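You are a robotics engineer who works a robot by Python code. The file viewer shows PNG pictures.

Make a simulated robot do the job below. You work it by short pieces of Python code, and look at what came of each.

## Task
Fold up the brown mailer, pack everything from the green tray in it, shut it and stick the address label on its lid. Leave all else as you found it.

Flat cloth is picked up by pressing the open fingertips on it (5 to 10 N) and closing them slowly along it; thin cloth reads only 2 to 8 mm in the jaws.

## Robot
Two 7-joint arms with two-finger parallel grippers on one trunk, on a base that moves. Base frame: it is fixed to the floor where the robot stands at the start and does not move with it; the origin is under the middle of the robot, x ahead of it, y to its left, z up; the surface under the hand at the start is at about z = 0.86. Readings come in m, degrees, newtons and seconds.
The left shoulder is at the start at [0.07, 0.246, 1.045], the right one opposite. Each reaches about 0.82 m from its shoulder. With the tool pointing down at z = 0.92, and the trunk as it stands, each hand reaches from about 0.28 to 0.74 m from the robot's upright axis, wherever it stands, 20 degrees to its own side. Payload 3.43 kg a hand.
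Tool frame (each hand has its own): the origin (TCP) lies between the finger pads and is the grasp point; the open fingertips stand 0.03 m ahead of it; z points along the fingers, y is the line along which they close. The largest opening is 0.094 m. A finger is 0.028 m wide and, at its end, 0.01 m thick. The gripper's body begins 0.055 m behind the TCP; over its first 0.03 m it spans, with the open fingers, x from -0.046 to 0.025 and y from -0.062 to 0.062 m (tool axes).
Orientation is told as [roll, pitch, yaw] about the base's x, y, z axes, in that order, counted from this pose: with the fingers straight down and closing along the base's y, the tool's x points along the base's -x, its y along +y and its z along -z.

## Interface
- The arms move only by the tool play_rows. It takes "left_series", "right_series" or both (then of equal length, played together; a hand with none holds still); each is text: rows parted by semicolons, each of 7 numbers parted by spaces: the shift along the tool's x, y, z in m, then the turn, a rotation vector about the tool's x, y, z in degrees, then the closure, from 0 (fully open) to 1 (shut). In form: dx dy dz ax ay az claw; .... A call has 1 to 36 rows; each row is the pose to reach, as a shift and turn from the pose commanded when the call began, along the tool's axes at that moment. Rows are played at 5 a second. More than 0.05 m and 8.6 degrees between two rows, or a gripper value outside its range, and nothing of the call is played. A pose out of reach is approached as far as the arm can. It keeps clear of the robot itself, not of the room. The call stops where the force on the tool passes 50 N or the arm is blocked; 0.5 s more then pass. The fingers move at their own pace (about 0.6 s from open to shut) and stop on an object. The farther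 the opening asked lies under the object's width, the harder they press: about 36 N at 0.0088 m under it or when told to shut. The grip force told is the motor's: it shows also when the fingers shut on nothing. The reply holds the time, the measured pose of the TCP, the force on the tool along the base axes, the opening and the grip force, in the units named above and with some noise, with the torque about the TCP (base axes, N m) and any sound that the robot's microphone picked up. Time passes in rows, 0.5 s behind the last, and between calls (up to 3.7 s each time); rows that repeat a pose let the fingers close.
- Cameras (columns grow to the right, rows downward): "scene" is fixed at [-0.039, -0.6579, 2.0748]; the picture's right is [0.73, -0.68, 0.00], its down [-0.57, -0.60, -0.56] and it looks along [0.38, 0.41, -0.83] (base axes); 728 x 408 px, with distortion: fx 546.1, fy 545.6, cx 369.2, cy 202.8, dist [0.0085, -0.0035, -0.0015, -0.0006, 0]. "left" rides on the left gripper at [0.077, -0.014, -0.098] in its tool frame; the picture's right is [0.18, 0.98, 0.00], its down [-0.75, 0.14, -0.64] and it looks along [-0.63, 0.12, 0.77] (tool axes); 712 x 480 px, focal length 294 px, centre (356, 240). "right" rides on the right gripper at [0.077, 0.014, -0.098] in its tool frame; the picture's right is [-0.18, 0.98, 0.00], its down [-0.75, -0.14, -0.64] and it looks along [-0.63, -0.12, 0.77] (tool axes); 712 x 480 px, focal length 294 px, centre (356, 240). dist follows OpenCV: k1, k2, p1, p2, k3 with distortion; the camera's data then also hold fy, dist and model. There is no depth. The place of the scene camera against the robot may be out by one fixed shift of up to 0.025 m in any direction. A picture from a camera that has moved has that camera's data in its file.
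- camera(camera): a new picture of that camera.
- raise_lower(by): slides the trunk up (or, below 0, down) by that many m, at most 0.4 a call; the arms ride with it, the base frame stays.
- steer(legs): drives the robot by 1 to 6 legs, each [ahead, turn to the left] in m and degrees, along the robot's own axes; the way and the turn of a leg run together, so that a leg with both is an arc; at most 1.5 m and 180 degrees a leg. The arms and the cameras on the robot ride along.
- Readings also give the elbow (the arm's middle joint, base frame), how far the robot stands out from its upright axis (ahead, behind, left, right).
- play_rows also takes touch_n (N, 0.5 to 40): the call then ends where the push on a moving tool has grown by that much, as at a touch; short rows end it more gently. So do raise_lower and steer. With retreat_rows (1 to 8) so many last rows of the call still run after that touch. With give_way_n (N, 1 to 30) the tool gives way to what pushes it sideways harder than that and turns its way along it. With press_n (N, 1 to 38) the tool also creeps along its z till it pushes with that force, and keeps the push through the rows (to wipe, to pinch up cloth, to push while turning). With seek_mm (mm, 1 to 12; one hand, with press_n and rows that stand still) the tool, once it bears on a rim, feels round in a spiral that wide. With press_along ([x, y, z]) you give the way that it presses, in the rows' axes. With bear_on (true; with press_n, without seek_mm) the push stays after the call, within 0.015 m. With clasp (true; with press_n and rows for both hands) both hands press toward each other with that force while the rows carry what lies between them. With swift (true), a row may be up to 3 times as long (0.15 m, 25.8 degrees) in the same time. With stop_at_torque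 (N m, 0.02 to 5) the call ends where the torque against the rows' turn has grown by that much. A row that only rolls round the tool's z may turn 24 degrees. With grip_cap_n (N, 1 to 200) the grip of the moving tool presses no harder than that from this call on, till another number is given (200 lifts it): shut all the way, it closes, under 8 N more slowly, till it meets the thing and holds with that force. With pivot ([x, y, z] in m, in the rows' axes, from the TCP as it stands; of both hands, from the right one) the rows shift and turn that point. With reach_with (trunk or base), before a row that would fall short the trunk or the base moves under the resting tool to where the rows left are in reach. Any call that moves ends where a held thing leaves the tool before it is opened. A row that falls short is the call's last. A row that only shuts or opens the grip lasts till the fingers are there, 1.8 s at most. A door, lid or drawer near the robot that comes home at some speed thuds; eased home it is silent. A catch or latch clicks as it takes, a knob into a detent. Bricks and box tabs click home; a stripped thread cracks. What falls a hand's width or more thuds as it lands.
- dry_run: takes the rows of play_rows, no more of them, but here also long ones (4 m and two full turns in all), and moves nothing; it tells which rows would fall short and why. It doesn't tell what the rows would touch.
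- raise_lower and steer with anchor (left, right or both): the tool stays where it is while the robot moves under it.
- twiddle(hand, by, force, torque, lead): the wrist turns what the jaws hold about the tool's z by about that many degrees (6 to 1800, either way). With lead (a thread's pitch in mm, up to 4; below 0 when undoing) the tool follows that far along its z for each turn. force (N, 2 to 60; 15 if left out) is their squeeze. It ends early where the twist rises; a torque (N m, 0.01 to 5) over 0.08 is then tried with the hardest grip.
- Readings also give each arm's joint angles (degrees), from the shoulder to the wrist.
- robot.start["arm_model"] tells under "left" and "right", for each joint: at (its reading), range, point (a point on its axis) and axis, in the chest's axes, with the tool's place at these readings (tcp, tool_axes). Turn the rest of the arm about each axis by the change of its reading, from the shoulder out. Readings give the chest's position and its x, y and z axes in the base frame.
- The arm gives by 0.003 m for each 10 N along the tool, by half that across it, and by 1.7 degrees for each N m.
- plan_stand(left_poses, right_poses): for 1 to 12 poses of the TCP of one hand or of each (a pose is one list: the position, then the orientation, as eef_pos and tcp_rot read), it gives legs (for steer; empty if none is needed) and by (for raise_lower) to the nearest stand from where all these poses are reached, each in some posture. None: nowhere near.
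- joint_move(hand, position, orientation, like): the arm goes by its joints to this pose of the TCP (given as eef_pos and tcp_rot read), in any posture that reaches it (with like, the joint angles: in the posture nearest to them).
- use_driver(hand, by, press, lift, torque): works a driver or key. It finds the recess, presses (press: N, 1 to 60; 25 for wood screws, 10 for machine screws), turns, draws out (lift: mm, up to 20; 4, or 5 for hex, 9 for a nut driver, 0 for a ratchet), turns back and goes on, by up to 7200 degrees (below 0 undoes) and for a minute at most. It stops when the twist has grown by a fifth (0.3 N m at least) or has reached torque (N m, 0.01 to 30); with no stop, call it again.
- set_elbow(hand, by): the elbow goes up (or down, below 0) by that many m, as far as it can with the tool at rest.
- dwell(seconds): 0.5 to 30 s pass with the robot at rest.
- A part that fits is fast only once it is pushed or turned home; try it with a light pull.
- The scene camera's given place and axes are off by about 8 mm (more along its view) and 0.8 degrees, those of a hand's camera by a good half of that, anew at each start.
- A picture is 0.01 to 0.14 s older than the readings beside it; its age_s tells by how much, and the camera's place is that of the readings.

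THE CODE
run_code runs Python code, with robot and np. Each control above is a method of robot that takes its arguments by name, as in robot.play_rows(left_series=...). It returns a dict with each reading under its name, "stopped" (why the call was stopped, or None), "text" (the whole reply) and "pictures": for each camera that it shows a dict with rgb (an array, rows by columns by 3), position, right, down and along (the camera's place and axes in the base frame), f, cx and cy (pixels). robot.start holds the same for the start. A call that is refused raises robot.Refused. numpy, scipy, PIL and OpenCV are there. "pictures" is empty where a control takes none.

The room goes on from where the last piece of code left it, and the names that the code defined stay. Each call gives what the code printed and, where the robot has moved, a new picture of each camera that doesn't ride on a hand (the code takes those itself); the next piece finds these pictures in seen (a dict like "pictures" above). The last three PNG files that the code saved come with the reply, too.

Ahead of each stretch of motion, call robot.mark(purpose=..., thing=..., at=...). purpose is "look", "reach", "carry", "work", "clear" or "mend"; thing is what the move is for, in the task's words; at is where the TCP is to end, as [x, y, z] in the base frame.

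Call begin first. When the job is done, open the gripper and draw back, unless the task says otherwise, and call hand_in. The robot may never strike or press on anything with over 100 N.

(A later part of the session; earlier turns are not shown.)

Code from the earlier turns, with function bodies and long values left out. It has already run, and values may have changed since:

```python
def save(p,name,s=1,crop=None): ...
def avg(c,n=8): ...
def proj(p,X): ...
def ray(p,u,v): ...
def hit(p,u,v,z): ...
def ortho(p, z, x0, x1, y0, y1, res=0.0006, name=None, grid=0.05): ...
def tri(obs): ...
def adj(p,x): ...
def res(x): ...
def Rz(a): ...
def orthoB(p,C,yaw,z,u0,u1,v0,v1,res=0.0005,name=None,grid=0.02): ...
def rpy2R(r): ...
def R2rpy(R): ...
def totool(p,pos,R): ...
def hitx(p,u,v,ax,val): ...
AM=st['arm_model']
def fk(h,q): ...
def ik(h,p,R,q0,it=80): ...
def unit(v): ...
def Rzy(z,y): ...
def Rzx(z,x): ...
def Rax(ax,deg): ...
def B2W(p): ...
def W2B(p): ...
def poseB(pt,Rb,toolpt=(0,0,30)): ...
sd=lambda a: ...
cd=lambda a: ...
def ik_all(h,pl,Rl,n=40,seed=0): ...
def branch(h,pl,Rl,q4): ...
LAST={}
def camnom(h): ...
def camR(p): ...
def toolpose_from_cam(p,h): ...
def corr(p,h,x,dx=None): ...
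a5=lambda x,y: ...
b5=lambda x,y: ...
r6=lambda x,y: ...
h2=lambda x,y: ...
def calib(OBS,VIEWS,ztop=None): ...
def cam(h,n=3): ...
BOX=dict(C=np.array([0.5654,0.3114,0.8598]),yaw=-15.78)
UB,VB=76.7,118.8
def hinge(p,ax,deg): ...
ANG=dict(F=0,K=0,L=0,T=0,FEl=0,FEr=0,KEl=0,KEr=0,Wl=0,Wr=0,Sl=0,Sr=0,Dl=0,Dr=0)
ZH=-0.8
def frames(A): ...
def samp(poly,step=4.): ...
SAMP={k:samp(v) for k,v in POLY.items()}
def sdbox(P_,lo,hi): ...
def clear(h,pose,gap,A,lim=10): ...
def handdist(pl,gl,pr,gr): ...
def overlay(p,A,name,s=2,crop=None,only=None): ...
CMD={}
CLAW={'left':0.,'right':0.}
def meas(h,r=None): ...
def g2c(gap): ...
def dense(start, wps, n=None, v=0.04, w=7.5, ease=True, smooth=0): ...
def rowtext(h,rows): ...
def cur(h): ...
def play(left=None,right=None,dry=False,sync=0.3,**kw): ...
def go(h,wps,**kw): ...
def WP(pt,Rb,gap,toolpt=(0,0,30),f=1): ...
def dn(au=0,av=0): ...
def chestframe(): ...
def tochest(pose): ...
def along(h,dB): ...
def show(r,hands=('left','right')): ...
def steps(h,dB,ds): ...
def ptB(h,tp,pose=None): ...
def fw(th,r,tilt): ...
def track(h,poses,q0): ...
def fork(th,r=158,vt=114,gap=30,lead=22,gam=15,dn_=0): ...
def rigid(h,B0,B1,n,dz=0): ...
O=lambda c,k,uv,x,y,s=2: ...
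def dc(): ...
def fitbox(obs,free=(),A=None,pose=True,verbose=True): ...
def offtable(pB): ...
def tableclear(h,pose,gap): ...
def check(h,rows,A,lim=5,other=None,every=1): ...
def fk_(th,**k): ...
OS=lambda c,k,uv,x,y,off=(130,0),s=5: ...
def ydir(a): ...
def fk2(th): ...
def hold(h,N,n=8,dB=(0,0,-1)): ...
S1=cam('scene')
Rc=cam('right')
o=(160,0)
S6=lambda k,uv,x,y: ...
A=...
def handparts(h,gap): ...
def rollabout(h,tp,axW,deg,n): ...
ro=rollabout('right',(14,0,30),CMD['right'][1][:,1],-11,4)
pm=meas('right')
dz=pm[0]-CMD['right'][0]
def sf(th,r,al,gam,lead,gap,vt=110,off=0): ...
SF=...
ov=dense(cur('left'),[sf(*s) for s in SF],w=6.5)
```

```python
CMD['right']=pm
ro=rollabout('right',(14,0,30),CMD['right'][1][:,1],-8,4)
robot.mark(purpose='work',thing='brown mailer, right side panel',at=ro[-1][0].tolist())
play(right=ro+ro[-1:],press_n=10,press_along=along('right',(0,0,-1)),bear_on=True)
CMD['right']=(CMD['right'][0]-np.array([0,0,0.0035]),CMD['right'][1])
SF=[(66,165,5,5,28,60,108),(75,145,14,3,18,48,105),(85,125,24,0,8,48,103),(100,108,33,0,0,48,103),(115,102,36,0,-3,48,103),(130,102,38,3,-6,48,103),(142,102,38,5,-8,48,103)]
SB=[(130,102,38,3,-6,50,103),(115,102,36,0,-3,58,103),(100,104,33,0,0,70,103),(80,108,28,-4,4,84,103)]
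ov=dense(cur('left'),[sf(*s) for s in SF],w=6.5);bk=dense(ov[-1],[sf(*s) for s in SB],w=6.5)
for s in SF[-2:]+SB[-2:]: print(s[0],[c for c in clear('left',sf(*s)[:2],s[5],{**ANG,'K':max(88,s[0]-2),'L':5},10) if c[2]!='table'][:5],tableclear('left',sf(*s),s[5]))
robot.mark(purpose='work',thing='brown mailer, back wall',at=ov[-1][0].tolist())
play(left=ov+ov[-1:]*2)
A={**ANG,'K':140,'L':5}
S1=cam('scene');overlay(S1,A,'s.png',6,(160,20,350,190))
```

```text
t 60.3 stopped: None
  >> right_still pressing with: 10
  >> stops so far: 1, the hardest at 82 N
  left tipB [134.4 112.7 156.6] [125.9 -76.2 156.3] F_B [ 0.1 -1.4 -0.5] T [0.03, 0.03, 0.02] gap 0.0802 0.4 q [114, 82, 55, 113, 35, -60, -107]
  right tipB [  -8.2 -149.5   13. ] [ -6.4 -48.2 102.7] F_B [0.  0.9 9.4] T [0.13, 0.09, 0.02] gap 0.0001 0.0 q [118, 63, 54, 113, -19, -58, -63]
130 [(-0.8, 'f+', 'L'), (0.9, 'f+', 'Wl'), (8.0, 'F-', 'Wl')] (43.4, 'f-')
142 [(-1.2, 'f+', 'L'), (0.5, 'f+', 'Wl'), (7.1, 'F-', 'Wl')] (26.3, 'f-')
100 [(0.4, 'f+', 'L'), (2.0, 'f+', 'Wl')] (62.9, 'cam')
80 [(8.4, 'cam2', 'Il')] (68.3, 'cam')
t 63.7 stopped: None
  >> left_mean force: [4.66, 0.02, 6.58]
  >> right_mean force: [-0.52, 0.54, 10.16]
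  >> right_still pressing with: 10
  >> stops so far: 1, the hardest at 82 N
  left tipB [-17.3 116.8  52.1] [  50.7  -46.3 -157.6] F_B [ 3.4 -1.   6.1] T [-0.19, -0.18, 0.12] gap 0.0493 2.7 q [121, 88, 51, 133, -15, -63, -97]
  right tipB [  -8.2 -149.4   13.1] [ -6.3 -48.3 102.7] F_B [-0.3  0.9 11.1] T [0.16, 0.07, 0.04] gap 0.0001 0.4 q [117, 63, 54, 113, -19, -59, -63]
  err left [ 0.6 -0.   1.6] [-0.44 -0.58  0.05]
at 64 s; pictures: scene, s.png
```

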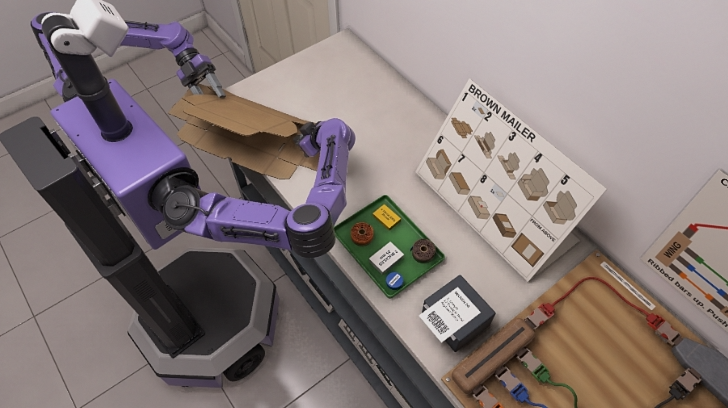

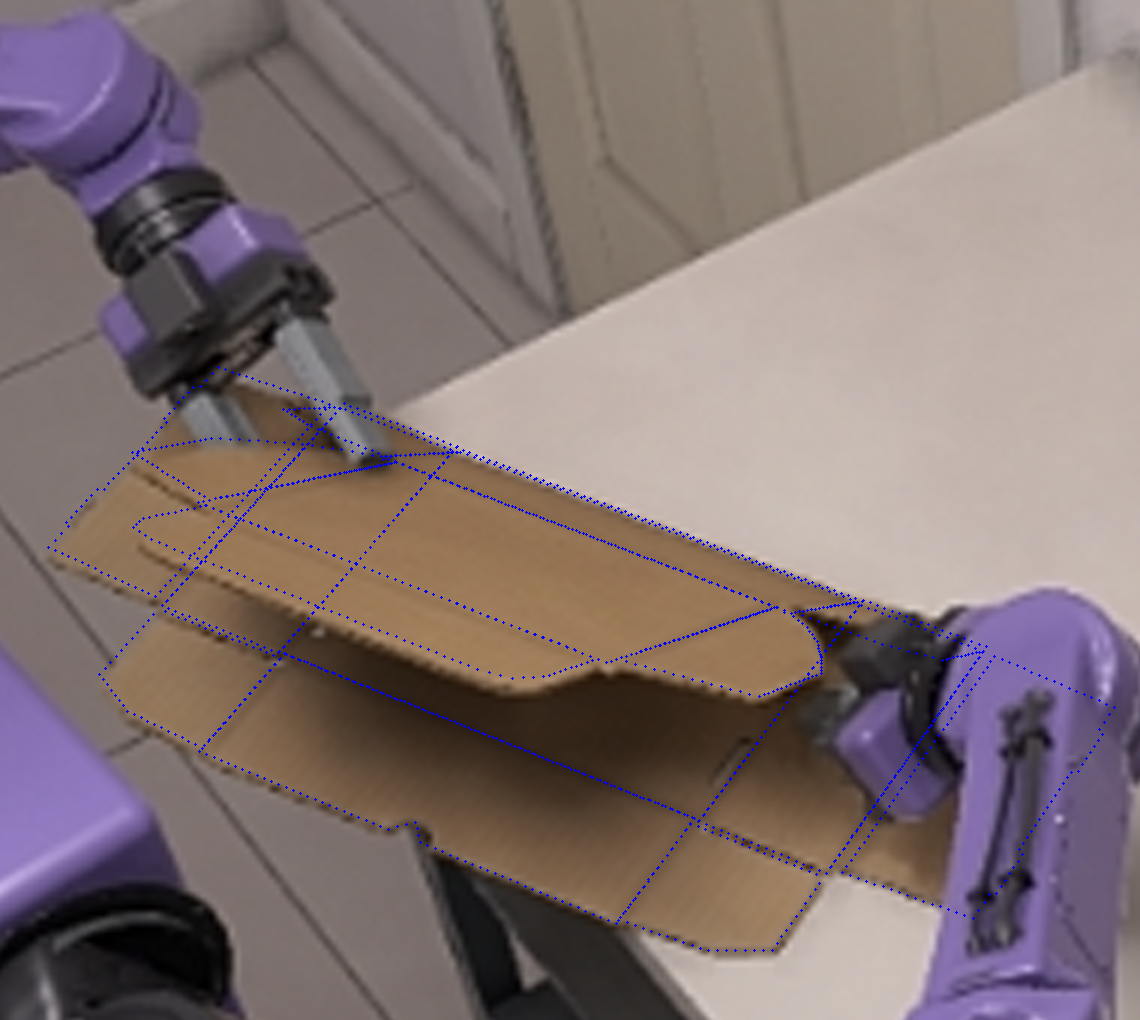

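```python
SB=[(130,102,38,3,-6,50,103),(115,102,36,0,-3,58,103),(100,106,32,0,2,70,103),(80,116,26,-6,8,82,103)]
bk=dense(cur('left'),[sf(*s) for s in SB],w=6.5)
play(left=bk)
A={**ANG,'K':86,'L':3}
S1=cam('scene');overlay(S1,A,'s.png',6,(160,0,350,190));Rc=cam('right');overlay(Rc,A,'r.png',2,(0,0,712,330))
```

```text
t 67.4 stopped: None
  >> right_still pressing with: 10
  >> stops so far: 1, the hardest at 82 N
  left tipB [ 59.4 120.4 113.3] [-53.4 -88.8 -43. ] F_B [0.9 0.2 0.1] T [0.01, 0.02, 0.0] gap 0.0819 0.3 q [117, 80, 50, 114, 26, -74, -84]
  right tipB [  -8.1 -149.4   13. ] [ -6.5 -48.2 102.6] F_B [-0.3 -0.1 10.2] T [0.11, 0.03, -0.02] gap 0.0001 0.1 q [117, 63, 54, 113, -19, -59, -63]
  err left [-1.2 -1.1 -0.8] [-0.24  0.05 -0.09]
at 67 s; pictures: scene, s.png, r.png
```

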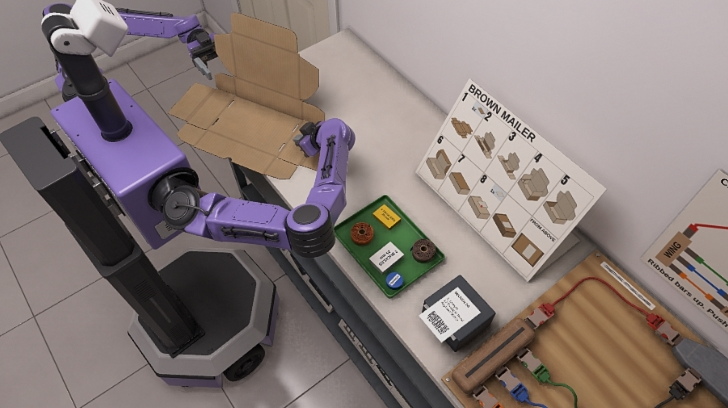

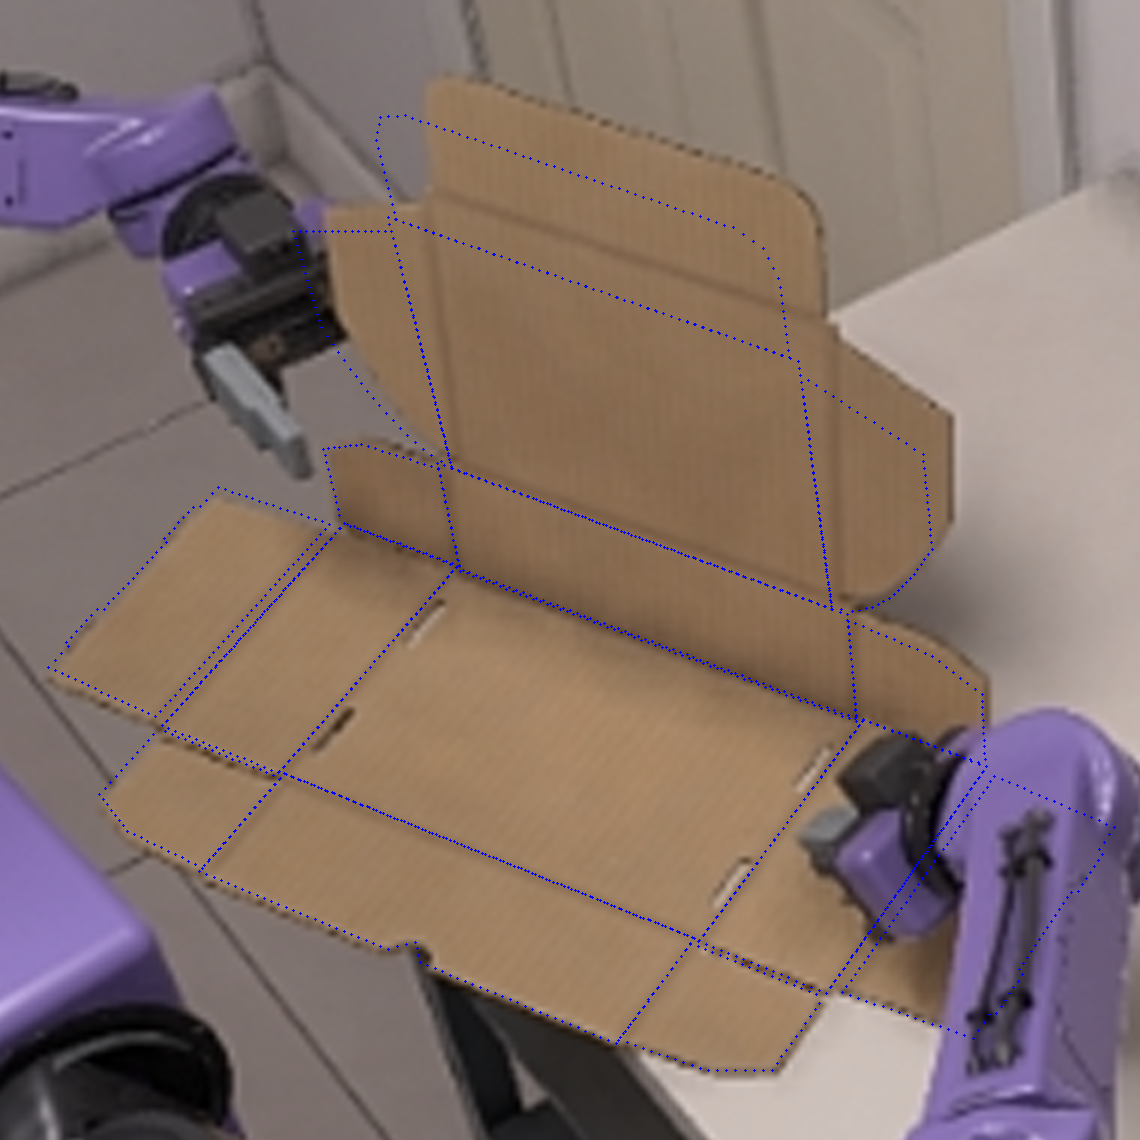

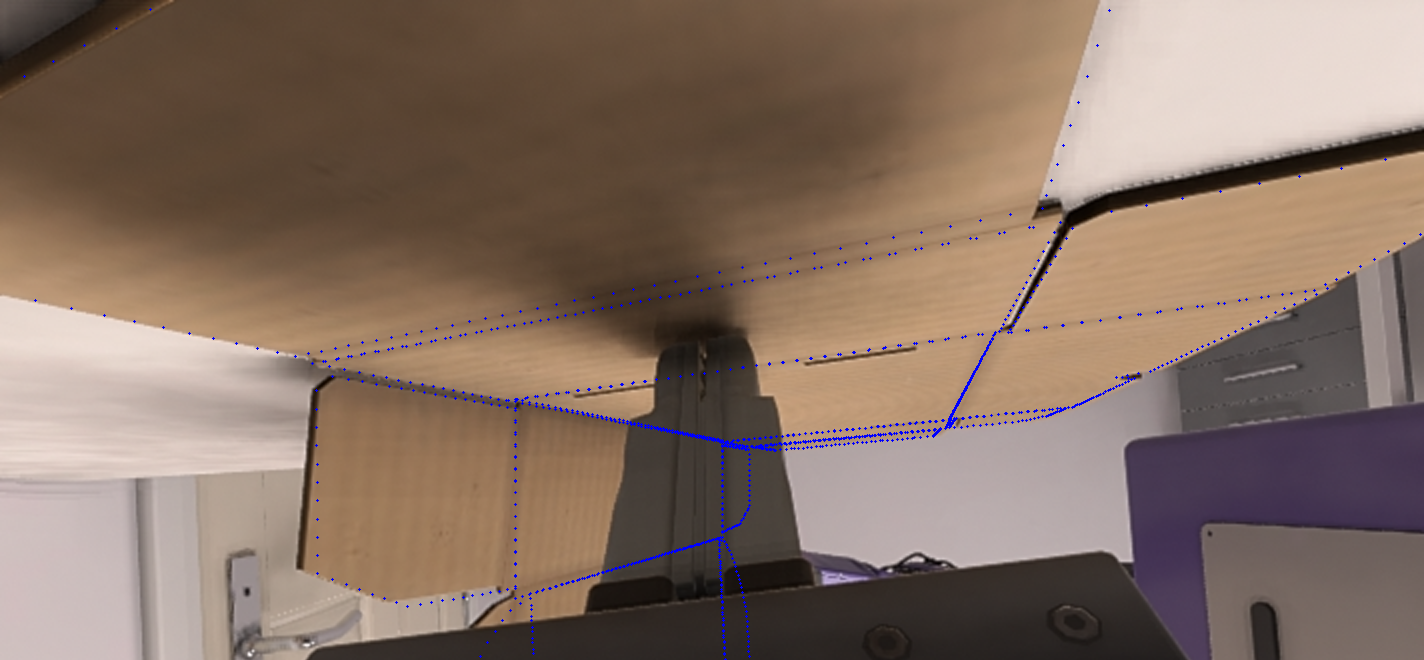

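```python
A=fitbox([O(Rc,'Sr',(-74.3,-189),1033,217),O(Rc,'B',(-79,-116),1008,327),O(Rc,'B',(79,-116),518,406),O(Rc,'B',(-25,-109.5),806,365),O(Rc,'B',(-57,-109.5),915,349),O(Rc,'KEr',(127,-188),305,569),O(Rc,'K',(147.5,-107.5),512,593),
 S6('FEl',(-127,188),104,800),S6('FEr',(-127,-188),776,1070),S6('B',(41,112),426,624),S6('B',(-41,112),333,729),S6('B',(-41,-112),733,881),S6('B',(41,-112),813,769),
 S6('Wr',(267.6,-167.3),951,414),S6('L',(297,-105),830,322),S6('Wl',(267.6,167.3),326,209),S6('K',(147.5,-107.5),840,600),S6('Il',(70.6,261.4),217,501),S6('Il',(-70.6,261.4),52,680)],free=('K','L','Sl'),A=A)
print(clear('left',CMD['left'],82,A,12))
Lc=cam('left');overlay(Lc,A,'l.png',2,(150,0,650,340),only=('Wl','L','K','KEl'))
```

```text
d [-1.3 -0.7  0.8] box {'C': array([0.4625, 0.3402, 0.8612]), 'yaw': 21.082887227182834} {'K': 79.3, 'L': 0.6, 'Sl': -2.0} res [1.  2.1 4.2 0.6 1.3 0.9 1.7 0.8 0.4 0.4 0.5 0.7 0.6 0.9 0.3 0.7 0.5 0.3 0.6]
[(0.7, 'f+', 'L'), (3.0, 'f+', 'Wl'), (10.2, 'cam2', 'table'), (11.8, 'F+', 'Wl')]
at 67 s; pictures: l.png
```

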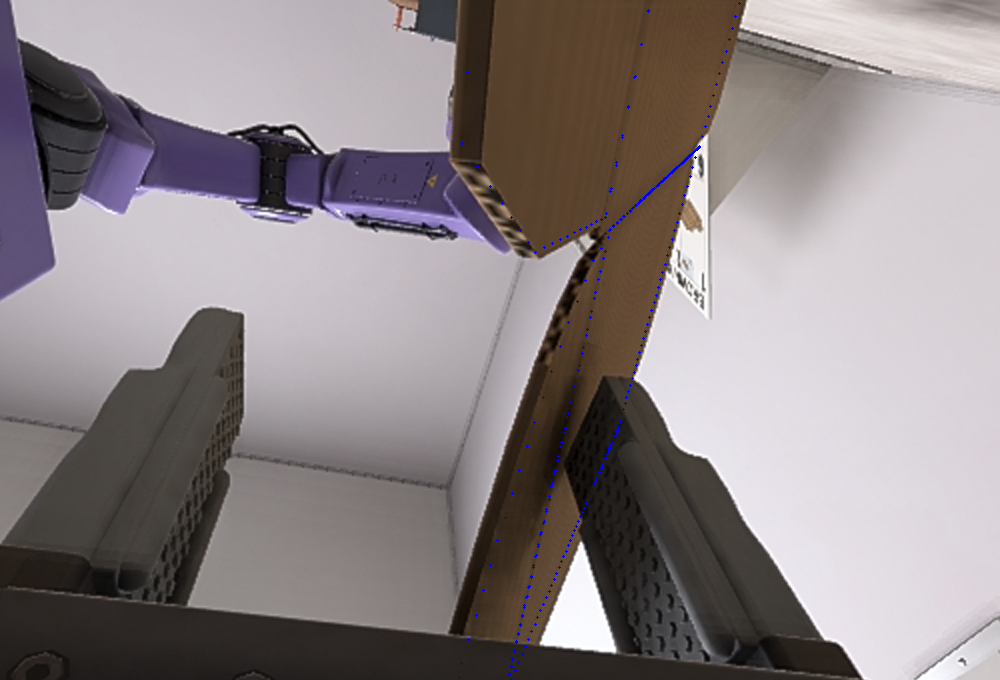

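```python
p,R,c=cur('left')
out=dense(cur('left'),[(p-0.095*R[:,2]+np.array([0,0,0.02]),R,c)],v=0.03)
check('left',out,{**A,'K':75},4)
robot.mark(purpose='clear',thing='brown mailer, back wall',at=out[-1][0].tolist())
play(left=out)
S1=cam('scene');overlay(S1,{**A,'K':72},'s.png',6,(160,0,350,130))
```

```text
0 [ 67. 126. 115.] [(-3.7, 'f+', 'L'), (-3.7, 'f+', 'Wl')]  
1 [ 75. 141. 119.] [(0.7, 'f+', 'Wl')]  
t 69.0 stopped: None
  >> right_still pressing with: 10
  >> stops so far: 1, the hardest at 82 N
  left tipB [107.6 204.3 134.7] [-50.4 -88.8 -46. ] F_B [ 0.1 -0.1 -0.3] T [0.02, 0.03, 0.01] gap 0.0819 0.1 q [121, 87, 51, 103, 29, -95, -69]
  right tipB [  -8.7 -149.2   13. ] [ -6.4 -48.1 102.8] F_B [-1.   0.4  9.9] T [0.1, 0.03, -0.02] gap 0.0001 0.0 q [117, 63, 54, 113, -19, -59, -63]
  err left [ 0.  -0.2 -0.2] [-0.16 -0.06 -0.02]
at 69 s; pictures: scene, s.png
```

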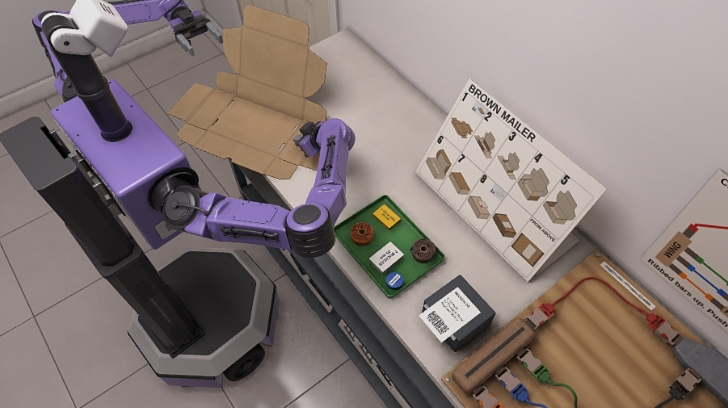

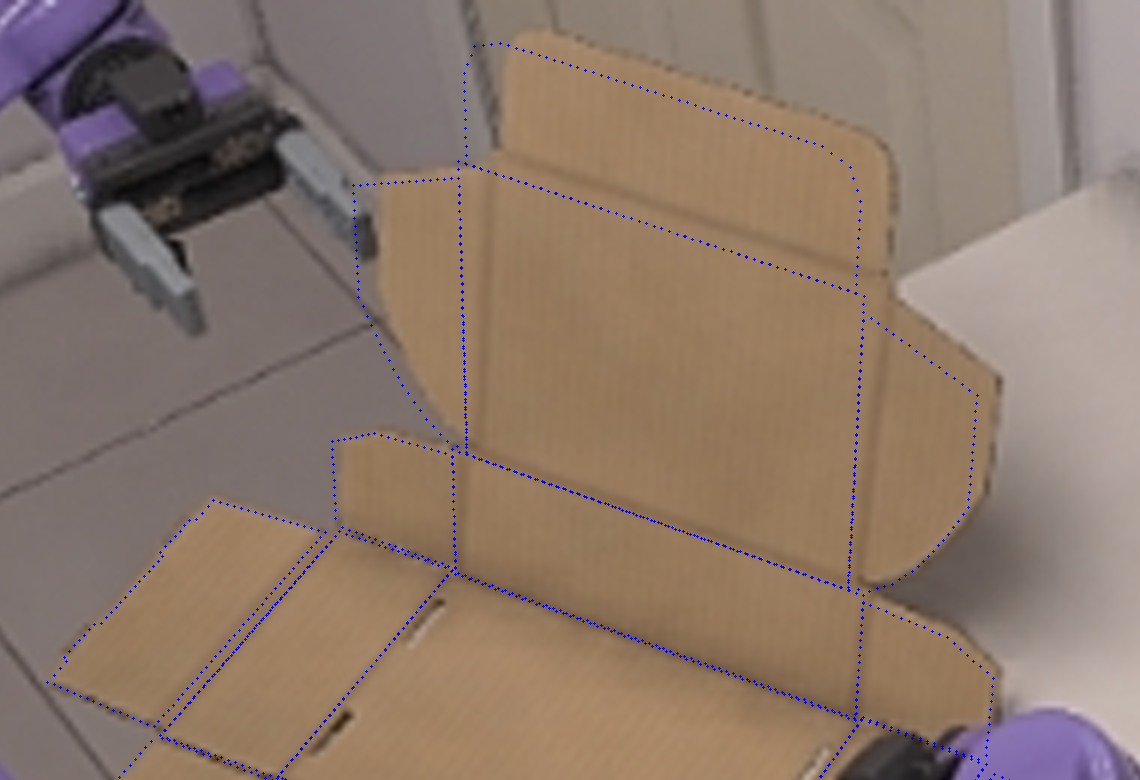

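```python
A=fitbox([S6('Wr',(267.6,-167.3),1001,378),S6('L',(297,-105),888,273),S6('Wl',(267.6,167.3),381,175),S6('K',(147.5,-107.5),860,583),S6('L',(297,105),496,148),S6('KEr',(127,-188),1001,670),S6('KEr',(140,-162),960,626)],free=('K','L'),A=A,pose=False)
ANG.update(K=A['K'],L=A['L'],Sl=-2)
Rc=cam('right');overlay(Rc,ANG,'r.png',3,(100,150,340,320))
```

```text
d [0.  0.1 0.1] box {'C': array([0.4625, 0.3402, 0.8612]), 'yaw': 21.082887227182834} {'K': 62.1, 'L': 4.9} res [0.1 0.7 0.5 0.7 0.1 0.2 0.6]
at 69 s; pictures: r.png
```

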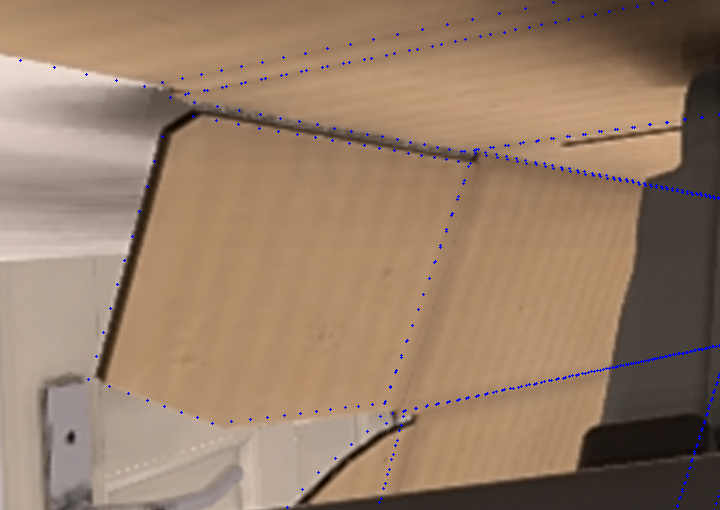

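```python
ANG.update(K=63,L=3)
RHD=Rzy(dn(0,20),(-1,0,0))
rr=dense(cur('right'),[WP((-5,-140,45),Rzy(dn(3,30),(-1,0,0)),0)])
check('right',rr,ANG,3)
robot.mark(purpose='clear',thing='brown mailer',at=rr[-1][0].tolist())
play(right=rr)
robot.mark(purpose='reach',thing='brown mailer, front wall',at=poseB((-135,70,-15),np.eye(3))[0].tolist())
r=robot.steer(legs=[[-0.13,12]]);show(r);print(r['robot x, y, heading'],r['chest position'])
for h in CMD: CMD[h]=meas(h)
S1=cam('scene');overlay(S1,ANG,'s.png',5,(150,0,370,200));Rc=cam('right');overlay(Rc,ANG,'r.png',2,(0,0,712,330))
```

```text
0 [  -8. -148.   11.] [(1.5, 'f+', 'Sr'), (2.7, 'f-', 'Sr')] (2.0, 'f+') 
t 71.1 stopped: None
  >> stops so far: 1, the hardest at 82 N
  left tipB [108.1 203.1 135.1] [-53.4 -88.8 -42.9] F_B [-0.2 -0.2 -0.5] T [-0.04, -0.02, 0.02] gap 0.0819 0.1 q [121, 87, 51, 103, 29, -95, -69]
  right tipB [  -8.9 -140.4   45.8] [ -2.  -29.9 110.8] F_B [0.2 0.6 0.4] T [0.0, 0.01, -0.03] gap 0.0001 0.0 q [128, 48, 54, 109, -19, -74, -50]
  err right [-2.6  0.7  0.3] [-0.33  0.39 -0.04]
t 73.0 stopped: None
  >> stops so far: 1, the hardest at 82 N
  left tipB [-43.8 337.2 133.7] [-55.2 -88.7 -29.5] F_B [-0.5 -0.4  0.3] T [0.0, 0.0, -0.01] gap 0.0819 0.0 q [121, 87, 51, 103, 29, -95, -69]
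  right tipB [-86.8 -23.3  46.5] [ -2.1 -29.8 122.4] F_B [ 0.3 -0.2 -0.2] T [-0.04, 0.03, 0.0] gap 0.0001 0.0 q [128, 48, 53, 109, -19, -74, -50]
[-0.0674, 0.3165, 10.2] [-0.0678, 0.3141, 1.0456]
at 73 s; pictures: scene, s.png, r.png
```

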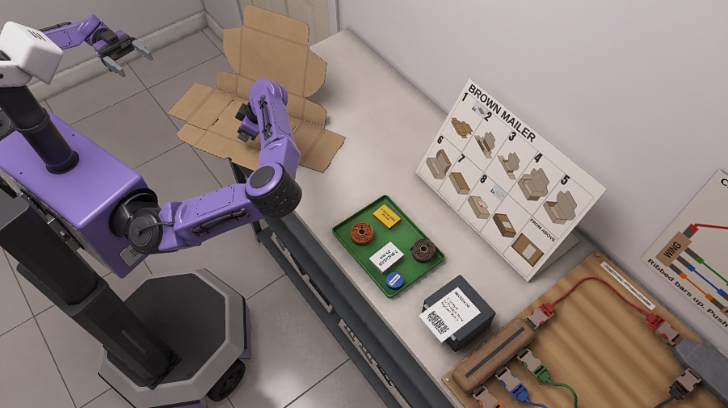

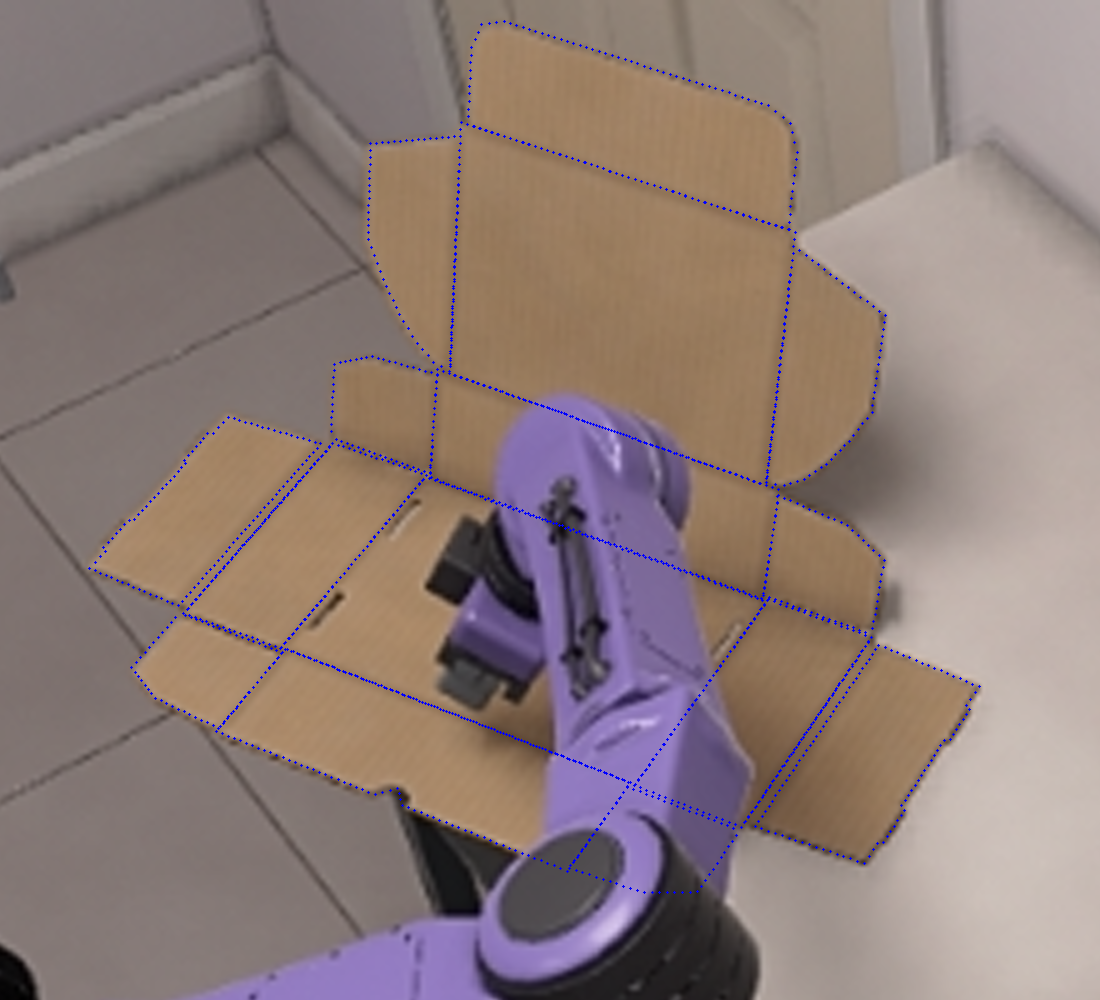

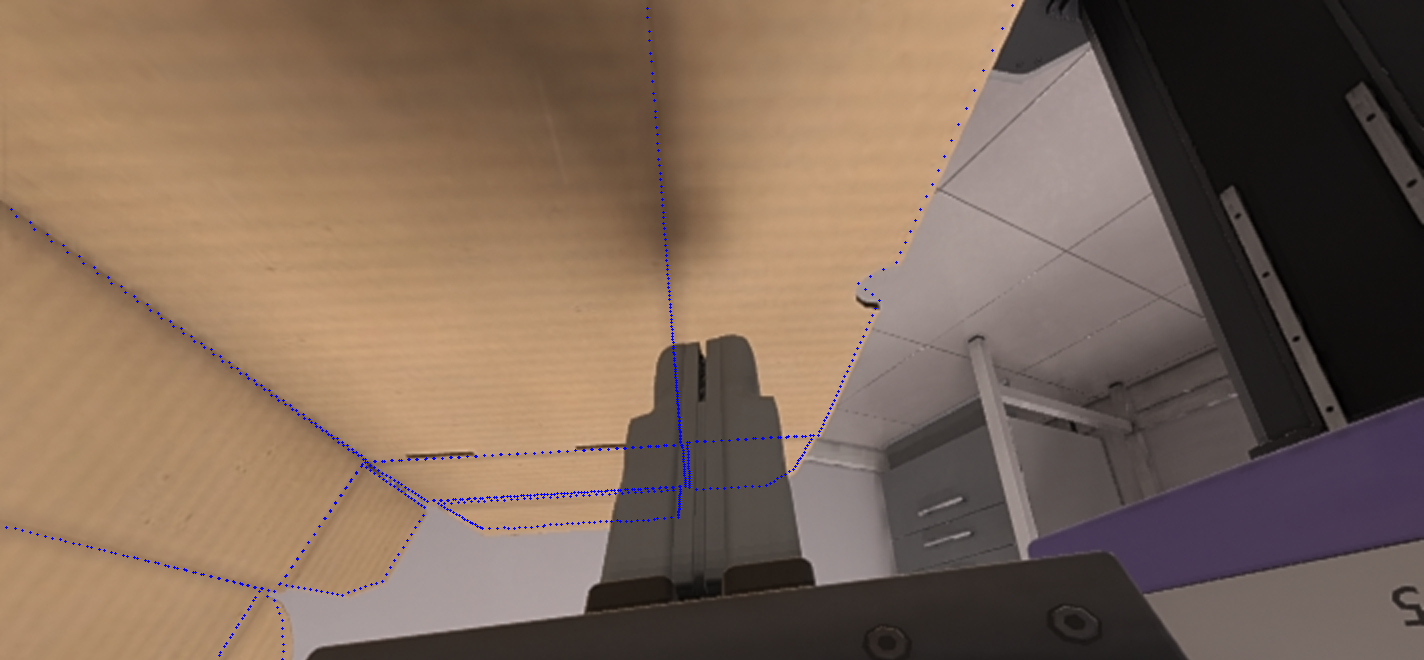

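```python
def pdist(h,pose,gap,A,panels,parts=('f+','f-','F+','F-')):
    p,R=pose[:2];pb=W2B(p);Rb=Rz(BOX['yaw']).T@R;T=frames(A);hp=handparts(h,gap)
    return min(sdbox(((SAMP[k]@T[k].T)[:,:3]-pb)@Rb,*hp[n]).min() for k in panels for n in parts)
def touchpose(h,A,panel,uv,Rb,gap=0,side=-1,toolpt=(0,0,30),gapd=0.8):
    T=frames(A)[panel];P_=(T@np.array([uv[0],uv[1],ZH,1]))[:3];n=T[:3,2]*side;s=45.
    for i in range(40):
        w=WP(P_+s*n,Rb,gap,toolpt);d=pdist(h,w,gap,A,[panel])-gapd
        if d<0.15:break
        s-=d
    return w
def seq(h,L_,lim=4,other=None):
    for i,(w,A_) in enumerate(L_):
        g=94*(1-w[2]);o='right' if h=='left' else 'left';oo=other or cur(o)
        hd=handdist(w[:2],g,oo[:2],94*(1-oo[2])) if h=='left' else handdist(oo[:2],94*(1-oo[2]),w[:2],g)
        t=tableclear(h,w,g)
        print(i,np.round(ptB(h,(0,0,30),w)).astype(int),[c for c in clear(h,w[:2],g,A_,lim) if c[2]!='table'][:4],t if t[0]<8 else '',hd if hd[0]<25 else '')
HOLDR=WP((5,-60,11),RHD,0)
def stickF(au,av): return Rzy(dn(au,av),(cd(au),0,sd(au)))
RF=stickF(35,-15);SQ=[]
def edgeF(th): return np.array([-UB,72,ZH])+Rax((0,1,0),th)@np.array([-68.8,0,-0.8])
pre=WP(edgeF(0)+np.array([-12,0,-8]),RF,0,(0,10,10))
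for th in (0,8,18,30,42,52): SQ.append((WP(edgeF(th),RF,0,(0,10,10),f=0.4),{**ANG,'F':th}))
for th in (65,80,92,103): SQ.append((touchpose('left',{**ANG,'F':th},'F',(-126,72),RF)[:3]+(0.4,),{**ANG,'F':th}))
n1=len(SQ)
for Fa,ph,uv,R_ in [(84,0,(-124,110),stickF(32,-17)),(72,8,(-122,160),stickF(28,-20)),(70,30,(-120,166),stickF(24,-22)),(70,55,(-120,166),stickF(20,-22)),(68,80,(-120,166),stickF(18,-22)),(66,105,(-120,166),stickF(16,-22))]:
    A_={**ANG,'F':Fa,'FEl':ph};SQ.append((touchpose('left',A_,'FEl' if uv[1]>116 else 'F',uv,R_)[:3]+(0.5,),A_))
n2=len(SQ)
A2={**ANG,'F':66,'FEl':68}
for pt,R_ in [((-25,165,52),stickF(12,-30)),((40,215,50),stickF(0,-42)),((105,215,42),stickF(-5,-47)),((120,185,36),stickF(-5,-47))]: SQ.append((WP(pt,R_,0),A2))
for Ka,ph,R_ in [(64,0,stickF(-5,-47)),(68,25,stickF(-5,-47)),(68,50,stickF(-5,-45)),(66,78,stickF(-3,-42)),(64,105,stickF(0,-40))]:
    A_={**A2,'K':Ka,'KEl':ph};SQ.append((touchpose('left',A_,'KEl',(116,168),R_)[:3]+(0.5,),A_))
seq('left',[(pre,ANG)]+SQ,6,HOLDR)
print(clear('right',HOLDR[:2],0,{**ANG,'F':104,'K':90,'L':3},10))
```

```text
0 [-154   68  -31] []  
1 [-142   68  -23] [(0.6, 'f+', 'F')]  
2 [-142   68  -14] [(0.7, 'f+', 'F')]  
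3 [-139   68   -2] [(0.8, 'f+', 'F')]  
4 [-134   68   11] [(0.8, 'f+', 'F')]  
5 [-125   68   23] [(0.8, 'f+', 'F')]  
6 [-117   68   31] [(0.8, 'f+', 'F')]  
7 [-108   72   39] [(0.8, 'f+', 'F')]  
8 [-96  72  46] [(0.9, 'f+', 'F')]  
9 [-85  72  49] [(0.9, 'f+', 'F')]  
10 [-74  72  49] [(0.9, 'f+', 'F')]  
11 [-92 110  45] [(0.7, 'f+', 'FEl'), (0.8, 'f+', 'F')]  
12 [-96 161  41] [(0.8, 'f+', 'FEl')]  
13 [-81 167  44] [(0.8, 'f+', 'FEl')]  
14 [-62 158  51] [(0.9, 'f+', 'FEl'), (6.0, 'f-', 'FEl')]  
15 [-50 139  57] [(0.8, 'f+', 'FEl'), (1.9, 'f-', 'FEl')]  
16 [-47 118  60] [(0.9, 'f-', 'FEl'), (3.9, 'f+', 'FEl')]  
17 [-25 165  52] []  
18 [ 40 215  50] []  
19 [105 215  42] []  
20 [120 185  36] []  
21 [111 168  26] [(0.9, 'f-', 'KEl'), (3.8, 'F-', 'KEl')]  
22 [ 84 170  39] [(0.8, 'f-', 'KEl')]  
23 [ 64 161  47] [(0.9, 'f-', 'KEl')]  
24 [ 49 139  55] [(0.9, 'f-', 'KEl'), (1.9, 'f+', 'KEl')]  
25 [ 46 114  58] [(0.9, 'f+', 'KEl'), (2.8, 'f-', 'KEl')]  
[(6.6, 'body', 'L'), (7.1, 'body', 'Wr'), (7.2, 'f+', 'B'), (7.2, 'f-', 'B'), (7.8, 'f+', 'table'), (7.8, 'f-', 'table')]
at 73 s; pictures: none, as the robot has not moved
```

```python
def quant(h,rows):
    cs=[r[2] for r in rows];last=CLAW[h];out=[];fin=cs[-1];m=0.036
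    for i,c in enumerate(cs):
        if abs(c-last)>=m:
            last=fin if abs(c-fin)<m and all(abs(x-fin)<m for x in cs[i:]) else c
        out.append((rows[i][0],rows[i][1],last))
    return out
_play=play
def play(left=None,right=None,**kw):
    return _play(left=quant('left',left) if left is not None else None,right=quant('right',right) if right is not None else None,**kw)
lr=dense(cur('left'),[WP((-150,170,40),stickF(15,-45),15),WP((-162,90,-20),stickF(32,-20),0),pre])
rr=dense(cur('right'),[WP((-2,-57,24),RHD,0),HOLDR],n=len(lr))
check('left',lr,ANG,6,other=HOLDR);check('right',rr,ANG,5,other=pre)
fwl=dense(lr[-1],[s[0] for s in SQ[:n1]]);fel=dense(fwl[-1],[s[0] for s in SQ[n1:n2]])
play(left=lr,right=rr,dry=True);play(left=[pre[:3]]+[s[0][:3] for s in SQ],dry=True);print(len(fwl),len(fel))
```

```text
10 [-158.  113.   -3.] [(2.3, 'f+', 'F'), (3.2, 'f+', 'FEl')]  
dry 14 rows: left hand would fall short: row 7, 8, 9, 10, 11, 12, 13, 14 (row 7: joint 4 at its end (1 is at the shoulder); short by 0.026 m and 6.0 degrees; another posture of the arm reaches the last pose; with reach_with the robot looks for a place from which the rows are in reach)
dry 26 rows: left hand would fall short: row 1, 2, 3, 4, 5, 6 (row 1: joint 4 at its end (1 is at the shoulder); short by 0.16 m and 40.0 degrees; another posture of the arm reaches the last pose; with reach_with the robot looks for a place from which the rows are in reach)
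10 12
at 73 s; pictures: scene
```

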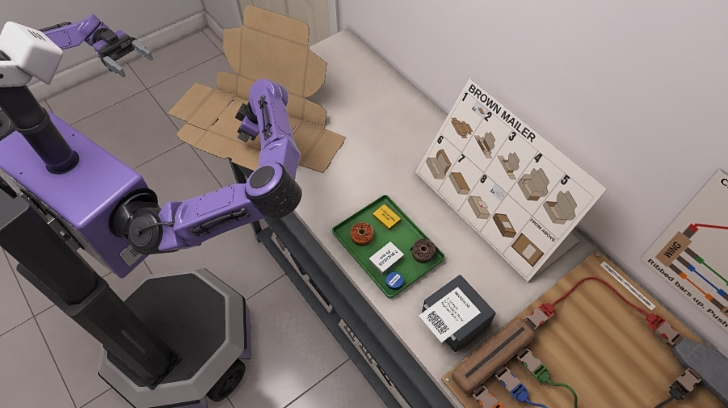

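```python
def wrist(h,w):
    p,R=tochest(w[:2]);W=p-0.19*R[:,2];return np.round(W,2),round(float(np.linalg.norm(W-np.array(AM[h]['point'][1]))),2)
RF=stickF(33,0);pre=WP(edgeF(0)+np.array([-12,-12,-8]),RF,0,(0,10,10))
for i,th in enumerate((0,8,18,30,42,52)): SQ[i]=(WP(edgeF(th)+[0,-12,0],RF,0,(0,10,10),f=0.4),SQ[i][1])
for i,th in zip(range(6,10),(65,80,92,103)): SQ[i]=(touchpose('left',{**ANG,'F':th},'F',(-126,60+(i-6)*4),RF)[:3]+(0.4,),SQ[i][1])
for i,(Fa,ph,uv,R_) in zip(range(10,16),[(84,0,(-124,110),stickF(27,-3)),(72,8,(-122,160),stickF(20,-6)),(70,30,(-120,166),stickF(17,-10)),(70,55,(-120,166),stickF(15,-14)),(68,80,(-120,166),stickF(14,-17)),(66,105,(-120,166),stickF(13,-20))]):
    A_={**ANG,'F':Fa,'FEl':ph};SQ[i]=(touchpose('left',A_,'FEl' if uv[1]>116 else 'F',uv,R_)[:3]+(0.5,),A_)
seq('left',SQ[5:17],5,HOLDR)
lr=dense(cur('left'),[WP((-75,200,85),stickF(0,-40),30),WP((-140,100,45),stickF(14,-8),0),WP((-168,66,-5),stickF(28,-2),0),pre])
rr=dense(cur('right'),[WP((-2,-57,24),RHD,0),HOLDR],n=len(lr))
print([wrist('left',w)[1] for w in lr],wrist('left',pre),[wrist('left',s[0])[1] for s in SQ])
check('left',lr,ANG,6,other=HOLDR)
fwl=dense(lr[-1],[s[0] for s in SQ[:n1]]);fel=dense(fwl[-1],[s[0] for s in SQ[n1:n2]])
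play(left=lr,right=rr,dry=True);play(left=lr[1::2]+[s[0][:3] for s in SQ],dry=True);print(len(fwl),len(fel))
```

```text
0 [-117   60   31] [(0.8, 'f+', 'F')]  
1 [-107   60   39] [(0.8, 'f+', 'F')]  
2 [-95  64  46] [(0.8, 'f+', 'F')]  
3 [-83  68  49] [(0.9, 'f+', 'F')]  
4 [-73  72  49] [(0.8, 'f+', 'F')]  
5 [-92 110  45] [(0.7, 'f+', 'FEl'), (0.8, 'f+', 'F')]  
6 [-97 161  40] [(0.8, 'f+', 'FEl')]  
7 [-81 167  44] [(0.8, 'f+', 'FEl')]  
8 [-62 159  51] [(0.9, 'f+', 'FEl')]  
9 [-50 140  57] [(0.8, 'f+', 'FEl'), (2.4, 'f-', 'FEl')]  
10 [-47 118  60] [(0.9, 'f-', 'FEl'), (3.4, 'f+', 'FEl')]  
11 [-25 165  52] []  
[0.43, 0.42, 0.4, 0.38, 0.36, 0.35, 0.33, 0.33, 0.32, 0.31, 0.31, 0.32, 0.34, 0.34, 0.34, 0.35, 0.36] (array([ 0.25, -0.06, -0.03]), 0.36) [0.36, 0.36, 0.36, 0.36, 0.37, 0.37, 0.37, 0.38, 0.38, 0.38, 0.34, 0.31, 0.32, 0.34, 0.36, 0.37, 0.35, 0.43, 0.51, 0.52, 0.52, 0.49, 0.47, 0.46, 0.46]
dry 17 rows: every row is in reach
dry 33 rows: every row is in reach
11 12
at 73 s; pictures: scene
```

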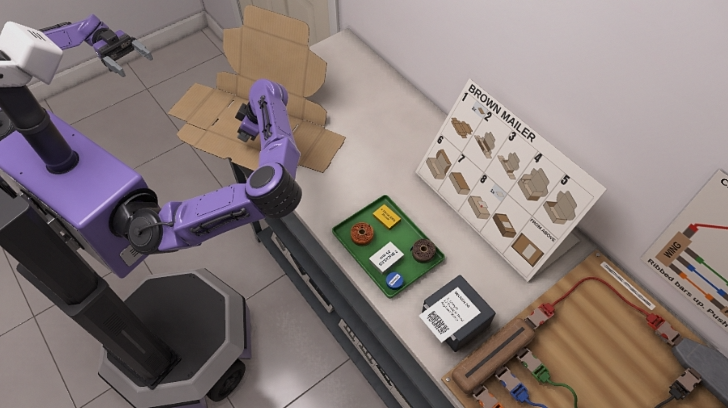

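```python
robot.mark(purpose='reach',thing='brown mailer, front wall',at=pre[0].tolist())
play(left=lr,right=rr)
hold('right',16,8)
robot.mark(purpose='work',thing='brown mailer, front wall',at=fwl[-1][0].tolist())
fwl=dense(cur('left'),[s[0] for s in SQ[:n1]])
play(left=fwl+fwl[-1:]*2)
S1=cam('scene');overlay(S1,{**ANG,'F':103},'s.png',6,(160,50,310,190));Rc=cam('right');overlay(Rc,{**ANG,'F':103},'r.png',2,(0,0,712,330))
```

```text
t 77.0 stopped: None
  >> stops so far: 1, the hardest at 82 N
  left tipB [-155.7   59.1  -31.8] [ 33.1   0.1 -68.9] F_B [-0.4 -0.8  0.6] T [0.04, 0.02, -0.02] gap 0.0 27.7 q [149, -14, 60, 122, -64, -60, 59]
  right tipB [  3.3 -60.7  11.2] [  0.  -20.  111.1] F_B [ 0.4 -0.3 -0.3] T [-0.03, 0.0, -0.02] gap 0.0001 0.0 q [123, 34, 49, 89, -21, -75, -47]
  err left [ 0.1 -0.2  0.4] [ 0.11 -0.03  0.03]
  err right [-1.6 -0.1 -0.4] [ 0.01 -0.01 -0.1 ]
t 78.7 stopped: None
  >> left_mean force: [-0.27, 0.1, 0.25]
  >> right_mean force: [-0.18, -0.97, 12.67]
  >> right_still pressing with: 16
  >> stops so far: 1, the hardest at 82 N
  left tipB [-156.    59.8  -30.4] [ 33.1   0.1 -68.9] F_B [ 0.2 -1.1  0.3] T [0.03, 0.02, 0.03] gap 0.0 27.5 q [149, -14, 60, 122, -64, -60, 59]
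  right tipB [  3.8 -60.8   6. ] [ -0.5 -20.1 111.1] F_B [-1.1 -0.4 16.3] T [-0.08, 0.0, -0.01] gap 0.0001 0.1 q [123, 34, 49, 89, -22, -74, -48]
t 81.4 stopped: None
  >> left_mean force: [-3.22, -0.62, -4.49]
  >> right_mean force: [5.01, 5.36, 15.92]
  >> right_still pressing with: 16
  >> stops so far: 1, the hardest at 82 N
  left tipB [-75.8  72.2  48.2] [ 32.6   0.2 -69. ] F_B [-3.5  0.5 -4. ] T [0.0, 0.15, -0.04] gap 0.0 27.1 q [146, 3, 58, 116, -58, -70, 40]
  right tipB [  5.8 -59.5   5.6] [ -0.9 -20.3 111.1] F_B [ 5.6  3.  14.1] T [0.13, -0.13, -0.02] gap 0.0001 0.1 q [122, 34, 49, 89, -22, -73, -48]
  err left [-2.6  1.5 -1. ] [ 0.01  0.48 -0.12]
at 81 s; pictures: scene, s.png, r.png
```

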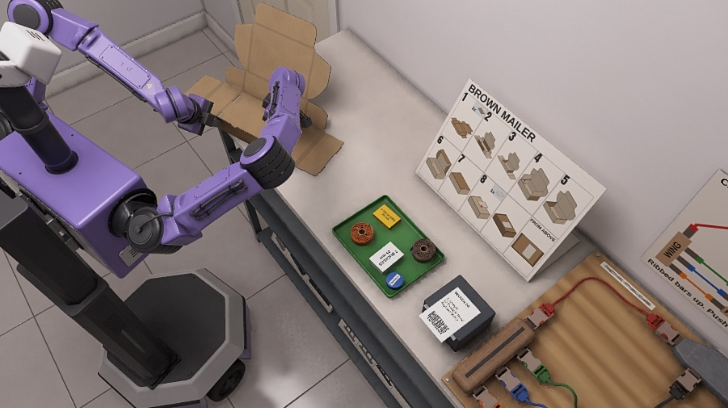

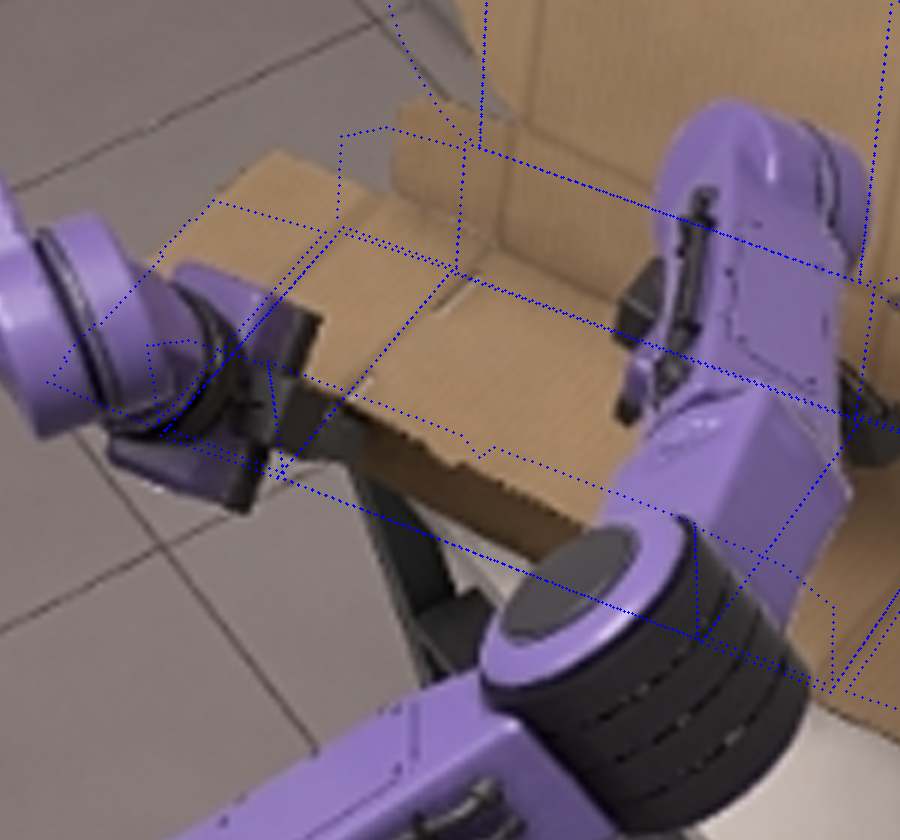

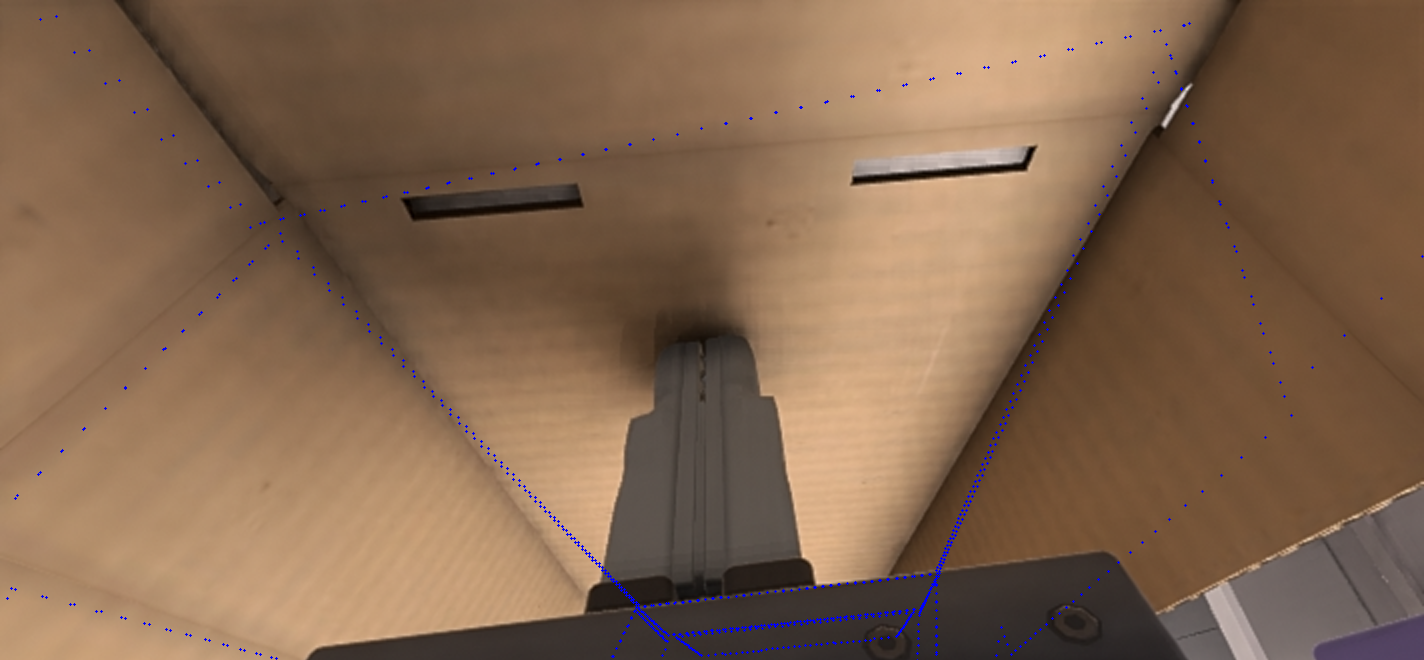

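```python
o=(160,50)
A=fitbox([O(Rc,'B',(57,-114.5),401,198),O(Rc,'B',(57,-109.5),413,221),O(Rc,'B',(25,-109.5),583,207),O(Rc,'B',(25,-114.5),578,183),O(Rc,'B',(-25,-109.5),850,185),O(Rc,'B',(-57,-109.5),1028,169),O(Rc,'B',(-57,-114.5),1037,145),
 S6('F',(-136,0),455,466),S6('Il',(70.6,261.4),280,150),S6('B',(41,112),455,297),S6('KEl',(127,188),399,108)],free=('F','Sl'),A={**ANG,'F':80})
print(dc(),ptB('left',(0,0,30),meas('left')),ptB('right',(0,0,30),meas('right')),clear('left',meas('left'),0,A,5))
Lc=cam('left');overlay(Lc,A,'l.png',2,(0,0,712,330));overlay(Rc,A,'r.png',2,(356,0,712,330))
```

```text
d [ 7.7  6.  -7.2] box {'C': array([0.4702, 0.3462, 0.8612]), 'yaw': 13.882032426780931} {'F': 85.4, 'Sl': -0.7} res [0.6 0.4 0.3 0.8 1.  1.2 0.8 1.7 1.2 0.4 0.6]
(np.float64(79.6), np.float64(175.6), 19.4) [-93.4393  59.454   47.8449] [  3.9287 -61.6387   5.4257] [(3.0, 'f+', 'F')]
at 81 s; pictures: l.png, r.png
```

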